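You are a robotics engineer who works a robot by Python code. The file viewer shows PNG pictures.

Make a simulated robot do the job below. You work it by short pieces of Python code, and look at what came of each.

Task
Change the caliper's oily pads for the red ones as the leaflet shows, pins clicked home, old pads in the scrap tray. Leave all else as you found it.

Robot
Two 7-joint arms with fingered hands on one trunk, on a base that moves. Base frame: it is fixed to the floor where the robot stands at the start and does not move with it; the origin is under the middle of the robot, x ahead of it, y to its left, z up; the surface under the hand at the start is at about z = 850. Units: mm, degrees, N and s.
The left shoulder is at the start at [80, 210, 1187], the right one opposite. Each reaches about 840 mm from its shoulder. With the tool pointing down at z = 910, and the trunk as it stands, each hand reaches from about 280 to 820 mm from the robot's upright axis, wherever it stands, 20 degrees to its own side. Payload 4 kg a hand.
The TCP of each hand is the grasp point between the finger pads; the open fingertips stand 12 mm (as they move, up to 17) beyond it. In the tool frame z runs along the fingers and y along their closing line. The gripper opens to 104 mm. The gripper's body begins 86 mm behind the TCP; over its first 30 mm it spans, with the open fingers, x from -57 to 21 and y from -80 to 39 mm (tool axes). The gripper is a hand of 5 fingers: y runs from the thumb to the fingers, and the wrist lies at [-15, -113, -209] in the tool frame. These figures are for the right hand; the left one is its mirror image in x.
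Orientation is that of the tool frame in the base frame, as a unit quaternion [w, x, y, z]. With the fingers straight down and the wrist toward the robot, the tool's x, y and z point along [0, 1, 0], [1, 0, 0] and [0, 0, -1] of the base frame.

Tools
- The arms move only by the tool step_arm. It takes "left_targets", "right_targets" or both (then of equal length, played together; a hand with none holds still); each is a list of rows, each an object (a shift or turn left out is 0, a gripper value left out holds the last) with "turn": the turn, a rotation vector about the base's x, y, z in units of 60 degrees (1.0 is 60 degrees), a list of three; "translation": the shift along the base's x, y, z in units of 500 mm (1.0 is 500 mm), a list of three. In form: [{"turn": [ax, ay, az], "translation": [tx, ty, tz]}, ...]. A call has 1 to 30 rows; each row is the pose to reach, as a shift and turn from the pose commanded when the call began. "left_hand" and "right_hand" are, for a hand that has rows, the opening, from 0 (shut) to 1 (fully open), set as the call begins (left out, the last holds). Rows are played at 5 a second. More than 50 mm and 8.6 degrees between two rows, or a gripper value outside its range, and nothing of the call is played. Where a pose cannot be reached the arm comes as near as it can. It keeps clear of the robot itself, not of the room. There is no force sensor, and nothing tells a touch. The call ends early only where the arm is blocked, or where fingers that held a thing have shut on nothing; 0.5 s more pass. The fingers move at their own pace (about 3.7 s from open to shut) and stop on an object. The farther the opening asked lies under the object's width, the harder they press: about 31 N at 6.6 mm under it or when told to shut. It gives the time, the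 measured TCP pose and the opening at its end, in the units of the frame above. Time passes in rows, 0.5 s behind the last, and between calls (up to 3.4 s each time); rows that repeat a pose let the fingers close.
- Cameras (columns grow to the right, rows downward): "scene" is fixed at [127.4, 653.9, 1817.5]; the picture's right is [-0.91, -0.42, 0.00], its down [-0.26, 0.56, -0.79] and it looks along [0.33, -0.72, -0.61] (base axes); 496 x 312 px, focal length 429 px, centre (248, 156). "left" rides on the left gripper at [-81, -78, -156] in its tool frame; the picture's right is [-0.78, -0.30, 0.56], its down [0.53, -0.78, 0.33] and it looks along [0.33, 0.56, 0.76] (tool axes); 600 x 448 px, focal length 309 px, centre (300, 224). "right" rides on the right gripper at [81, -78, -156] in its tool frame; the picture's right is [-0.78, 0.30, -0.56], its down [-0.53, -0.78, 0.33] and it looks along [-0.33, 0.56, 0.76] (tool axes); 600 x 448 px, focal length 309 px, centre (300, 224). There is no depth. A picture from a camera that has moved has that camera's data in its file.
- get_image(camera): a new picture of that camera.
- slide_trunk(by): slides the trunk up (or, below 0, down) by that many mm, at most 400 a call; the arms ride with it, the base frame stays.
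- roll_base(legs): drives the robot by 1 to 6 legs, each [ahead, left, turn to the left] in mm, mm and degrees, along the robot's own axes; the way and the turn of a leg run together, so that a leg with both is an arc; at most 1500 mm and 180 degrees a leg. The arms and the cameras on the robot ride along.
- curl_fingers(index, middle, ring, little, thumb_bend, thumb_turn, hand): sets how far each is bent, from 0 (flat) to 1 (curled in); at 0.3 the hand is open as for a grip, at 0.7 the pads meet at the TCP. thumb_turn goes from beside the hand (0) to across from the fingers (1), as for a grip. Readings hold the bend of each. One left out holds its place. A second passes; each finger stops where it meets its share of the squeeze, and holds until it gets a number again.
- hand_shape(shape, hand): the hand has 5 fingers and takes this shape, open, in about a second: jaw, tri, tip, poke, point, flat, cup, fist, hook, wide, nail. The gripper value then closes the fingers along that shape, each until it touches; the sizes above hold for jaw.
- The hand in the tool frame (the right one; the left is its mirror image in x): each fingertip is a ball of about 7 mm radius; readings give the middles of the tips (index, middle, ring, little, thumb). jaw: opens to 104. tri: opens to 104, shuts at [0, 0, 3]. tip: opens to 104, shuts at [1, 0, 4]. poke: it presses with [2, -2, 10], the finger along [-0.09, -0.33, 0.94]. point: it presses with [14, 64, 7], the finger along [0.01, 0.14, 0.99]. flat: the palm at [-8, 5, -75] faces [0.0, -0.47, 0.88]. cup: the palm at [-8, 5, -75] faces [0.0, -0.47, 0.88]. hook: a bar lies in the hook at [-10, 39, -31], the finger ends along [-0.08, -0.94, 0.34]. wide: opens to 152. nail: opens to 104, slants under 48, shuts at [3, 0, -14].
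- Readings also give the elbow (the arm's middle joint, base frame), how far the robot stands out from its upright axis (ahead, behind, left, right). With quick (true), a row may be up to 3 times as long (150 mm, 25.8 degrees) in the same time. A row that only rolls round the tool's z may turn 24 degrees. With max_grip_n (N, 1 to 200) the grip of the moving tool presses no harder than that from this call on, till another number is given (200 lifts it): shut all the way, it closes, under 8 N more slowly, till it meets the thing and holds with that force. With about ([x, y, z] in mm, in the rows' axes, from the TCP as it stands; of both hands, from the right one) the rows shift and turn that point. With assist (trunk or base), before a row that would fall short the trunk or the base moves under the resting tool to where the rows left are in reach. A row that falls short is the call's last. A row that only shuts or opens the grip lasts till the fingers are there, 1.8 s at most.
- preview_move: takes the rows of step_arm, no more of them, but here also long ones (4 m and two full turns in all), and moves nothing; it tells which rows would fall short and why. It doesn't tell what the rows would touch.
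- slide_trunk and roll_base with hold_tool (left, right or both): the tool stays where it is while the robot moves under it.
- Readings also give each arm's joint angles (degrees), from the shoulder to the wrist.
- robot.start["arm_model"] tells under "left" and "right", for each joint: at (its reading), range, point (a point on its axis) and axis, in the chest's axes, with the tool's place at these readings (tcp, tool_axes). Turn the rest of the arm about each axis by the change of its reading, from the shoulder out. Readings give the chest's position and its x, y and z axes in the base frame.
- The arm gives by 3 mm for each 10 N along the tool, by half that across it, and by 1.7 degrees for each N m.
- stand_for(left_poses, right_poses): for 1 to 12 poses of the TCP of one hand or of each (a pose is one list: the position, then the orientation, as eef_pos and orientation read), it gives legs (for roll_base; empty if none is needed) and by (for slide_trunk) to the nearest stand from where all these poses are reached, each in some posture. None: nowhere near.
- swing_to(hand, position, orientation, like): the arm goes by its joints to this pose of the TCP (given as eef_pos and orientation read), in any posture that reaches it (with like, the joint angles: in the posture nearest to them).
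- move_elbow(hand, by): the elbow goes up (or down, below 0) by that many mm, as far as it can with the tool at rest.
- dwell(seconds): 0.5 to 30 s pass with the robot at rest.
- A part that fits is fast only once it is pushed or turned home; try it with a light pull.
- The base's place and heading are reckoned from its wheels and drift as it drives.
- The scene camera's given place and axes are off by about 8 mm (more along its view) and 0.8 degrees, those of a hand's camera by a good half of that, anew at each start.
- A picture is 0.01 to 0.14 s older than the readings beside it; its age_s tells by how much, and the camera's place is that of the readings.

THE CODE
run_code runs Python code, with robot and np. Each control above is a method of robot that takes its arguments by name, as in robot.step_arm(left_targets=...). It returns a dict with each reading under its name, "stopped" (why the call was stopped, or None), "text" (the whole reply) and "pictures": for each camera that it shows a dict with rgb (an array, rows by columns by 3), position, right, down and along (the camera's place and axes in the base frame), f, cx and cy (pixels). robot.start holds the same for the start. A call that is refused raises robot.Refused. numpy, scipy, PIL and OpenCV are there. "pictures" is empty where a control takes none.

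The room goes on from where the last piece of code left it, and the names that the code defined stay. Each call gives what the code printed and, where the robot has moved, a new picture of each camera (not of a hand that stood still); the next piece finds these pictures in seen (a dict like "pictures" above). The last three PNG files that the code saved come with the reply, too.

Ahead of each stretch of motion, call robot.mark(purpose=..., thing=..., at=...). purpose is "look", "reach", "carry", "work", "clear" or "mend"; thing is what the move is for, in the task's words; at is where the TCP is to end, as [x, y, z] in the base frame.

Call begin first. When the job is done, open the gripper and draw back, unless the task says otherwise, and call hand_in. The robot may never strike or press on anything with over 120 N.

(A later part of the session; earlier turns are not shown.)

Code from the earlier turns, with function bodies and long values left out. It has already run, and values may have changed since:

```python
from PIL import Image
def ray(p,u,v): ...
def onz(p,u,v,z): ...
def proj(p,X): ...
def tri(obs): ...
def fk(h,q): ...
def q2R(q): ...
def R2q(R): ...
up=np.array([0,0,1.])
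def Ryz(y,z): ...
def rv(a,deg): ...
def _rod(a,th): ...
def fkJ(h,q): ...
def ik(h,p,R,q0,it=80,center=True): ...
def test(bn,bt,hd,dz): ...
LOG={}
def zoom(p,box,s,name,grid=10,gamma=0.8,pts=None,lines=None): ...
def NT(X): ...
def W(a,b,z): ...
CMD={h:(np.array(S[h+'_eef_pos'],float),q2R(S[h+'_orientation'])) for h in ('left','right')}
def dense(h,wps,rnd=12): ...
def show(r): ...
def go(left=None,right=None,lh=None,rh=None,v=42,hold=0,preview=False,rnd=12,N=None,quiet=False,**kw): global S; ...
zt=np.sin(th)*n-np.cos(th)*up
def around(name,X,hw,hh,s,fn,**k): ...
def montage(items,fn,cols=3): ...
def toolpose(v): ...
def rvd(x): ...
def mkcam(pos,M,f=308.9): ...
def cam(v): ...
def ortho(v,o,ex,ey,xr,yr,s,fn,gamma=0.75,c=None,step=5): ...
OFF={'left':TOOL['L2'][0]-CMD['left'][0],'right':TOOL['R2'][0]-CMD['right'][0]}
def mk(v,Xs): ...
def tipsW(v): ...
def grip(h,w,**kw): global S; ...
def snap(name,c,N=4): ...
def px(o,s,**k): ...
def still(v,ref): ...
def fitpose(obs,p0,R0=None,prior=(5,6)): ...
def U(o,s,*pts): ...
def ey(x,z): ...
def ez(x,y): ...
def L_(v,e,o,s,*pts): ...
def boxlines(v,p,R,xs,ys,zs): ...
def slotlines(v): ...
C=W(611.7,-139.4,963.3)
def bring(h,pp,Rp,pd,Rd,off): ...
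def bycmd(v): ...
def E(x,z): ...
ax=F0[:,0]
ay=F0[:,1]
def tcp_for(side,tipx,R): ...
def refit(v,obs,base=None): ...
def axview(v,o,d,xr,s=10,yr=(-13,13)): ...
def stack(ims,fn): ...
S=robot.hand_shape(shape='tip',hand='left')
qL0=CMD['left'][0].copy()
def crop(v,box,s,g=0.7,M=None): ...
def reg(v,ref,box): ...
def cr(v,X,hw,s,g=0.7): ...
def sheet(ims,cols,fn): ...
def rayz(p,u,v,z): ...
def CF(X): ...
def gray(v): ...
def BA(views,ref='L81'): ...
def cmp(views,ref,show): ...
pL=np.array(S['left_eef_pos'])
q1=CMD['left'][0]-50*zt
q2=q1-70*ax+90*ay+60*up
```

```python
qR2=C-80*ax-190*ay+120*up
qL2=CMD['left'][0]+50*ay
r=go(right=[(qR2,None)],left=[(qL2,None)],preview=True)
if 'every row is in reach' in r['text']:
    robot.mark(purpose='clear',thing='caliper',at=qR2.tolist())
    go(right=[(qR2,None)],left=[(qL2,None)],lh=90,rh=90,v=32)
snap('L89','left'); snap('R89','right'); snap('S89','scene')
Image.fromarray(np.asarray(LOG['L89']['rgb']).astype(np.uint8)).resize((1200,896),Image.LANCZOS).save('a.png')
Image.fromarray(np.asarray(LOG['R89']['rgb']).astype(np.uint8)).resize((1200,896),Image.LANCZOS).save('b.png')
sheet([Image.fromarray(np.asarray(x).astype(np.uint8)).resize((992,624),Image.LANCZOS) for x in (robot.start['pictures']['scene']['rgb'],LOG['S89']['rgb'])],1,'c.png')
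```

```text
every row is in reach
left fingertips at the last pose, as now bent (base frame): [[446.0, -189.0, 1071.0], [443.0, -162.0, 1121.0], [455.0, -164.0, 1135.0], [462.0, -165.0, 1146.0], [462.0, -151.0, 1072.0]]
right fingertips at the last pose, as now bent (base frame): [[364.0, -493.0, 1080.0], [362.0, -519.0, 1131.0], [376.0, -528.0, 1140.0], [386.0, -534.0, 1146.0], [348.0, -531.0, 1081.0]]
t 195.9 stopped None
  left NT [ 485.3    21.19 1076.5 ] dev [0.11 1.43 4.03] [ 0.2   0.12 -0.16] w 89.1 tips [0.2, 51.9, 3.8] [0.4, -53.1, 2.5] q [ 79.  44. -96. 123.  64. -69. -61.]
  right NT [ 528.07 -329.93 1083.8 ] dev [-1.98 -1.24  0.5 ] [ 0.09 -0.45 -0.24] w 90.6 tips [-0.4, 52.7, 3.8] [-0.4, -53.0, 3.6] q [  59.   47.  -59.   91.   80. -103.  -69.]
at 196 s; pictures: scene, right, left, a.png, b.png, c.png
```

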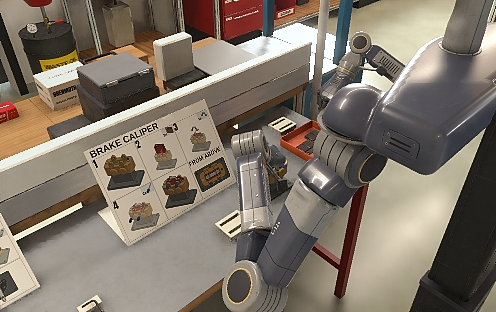

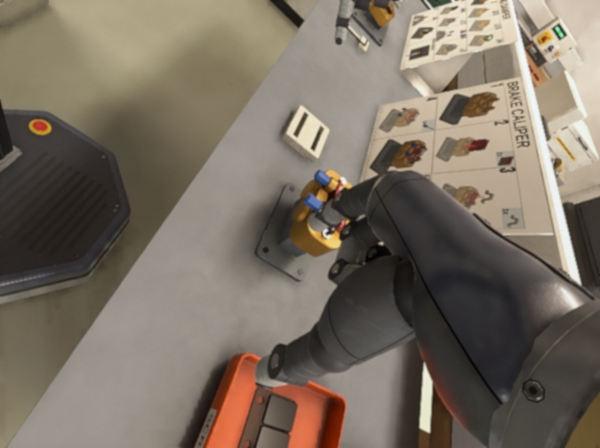

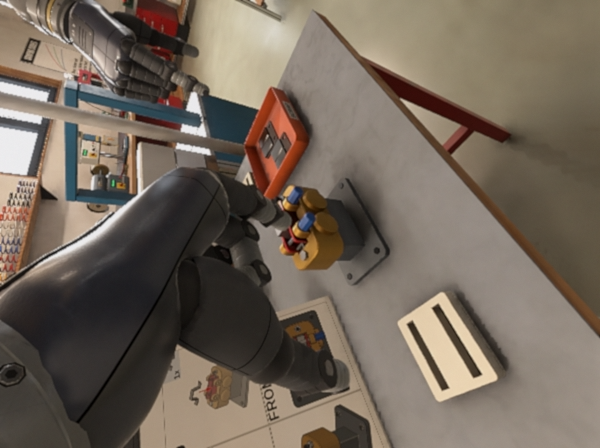

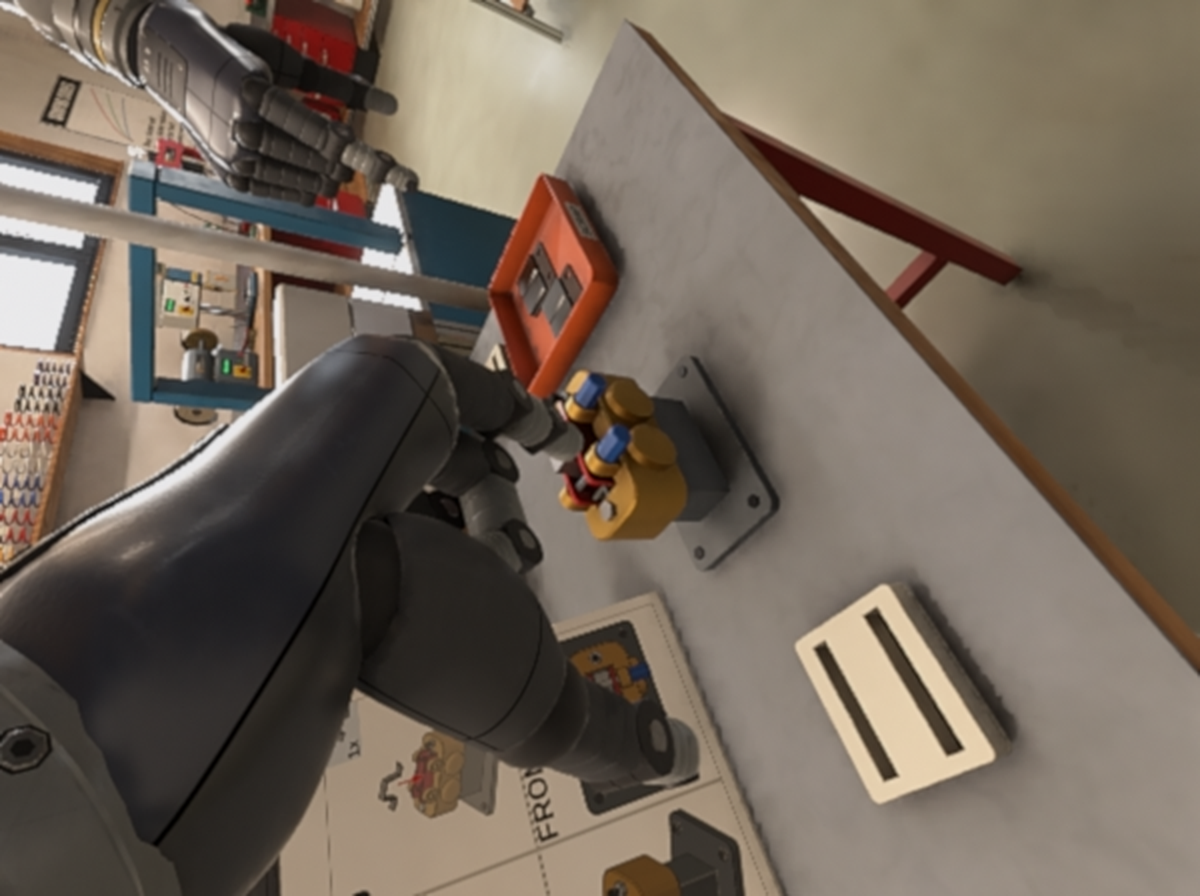

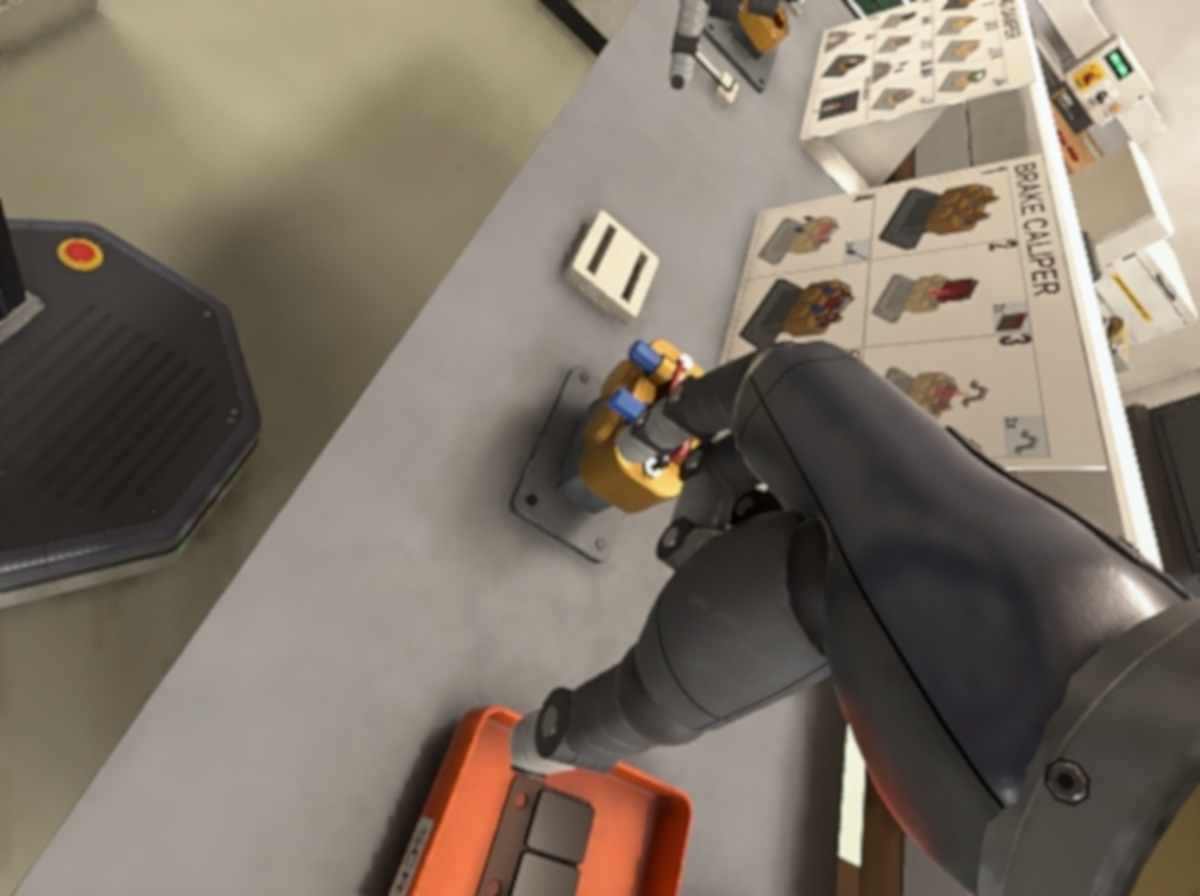

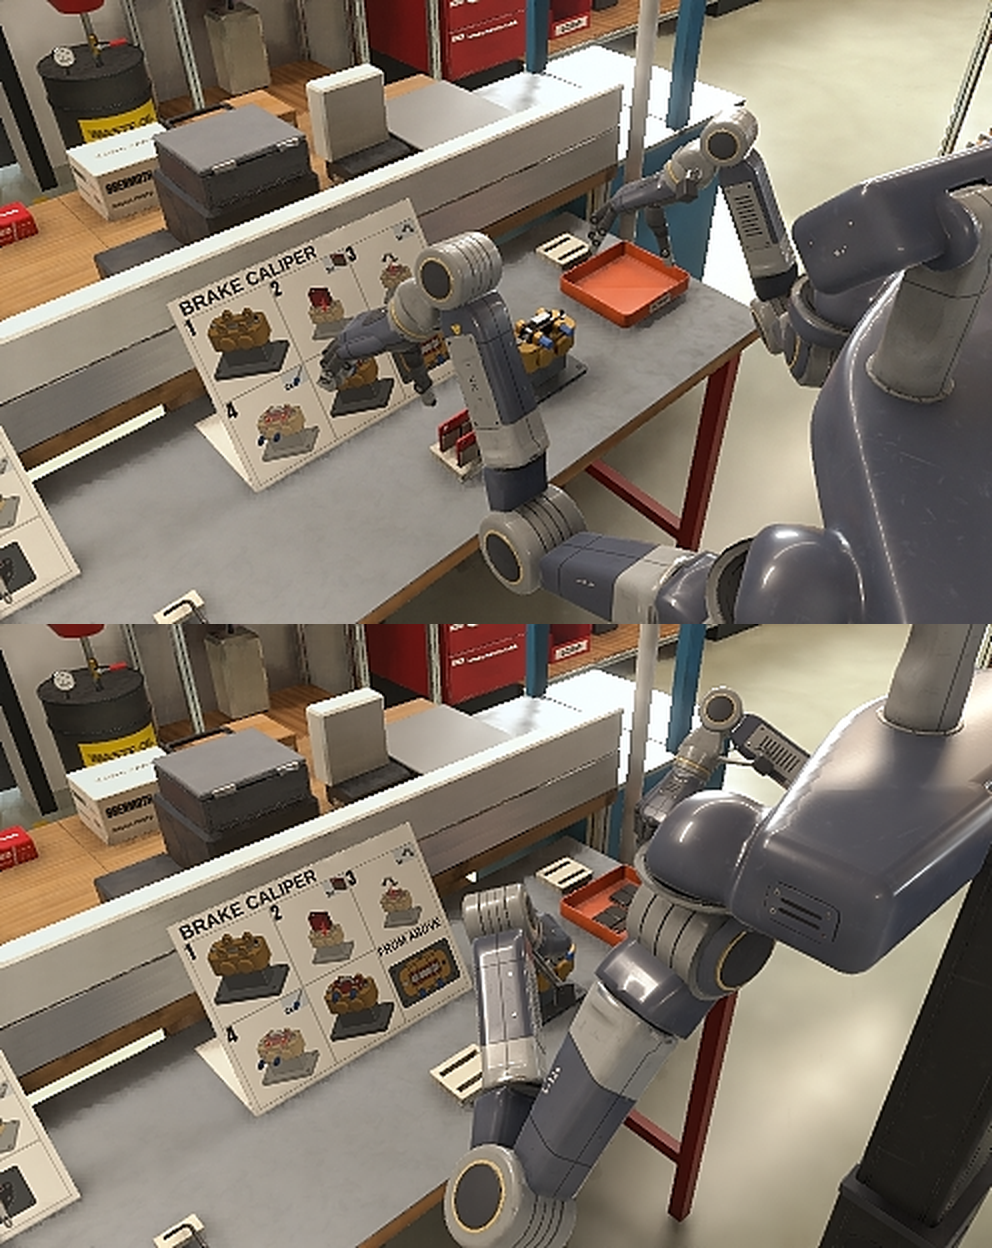

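Request:
hand_in()

```text
Handed in.
```

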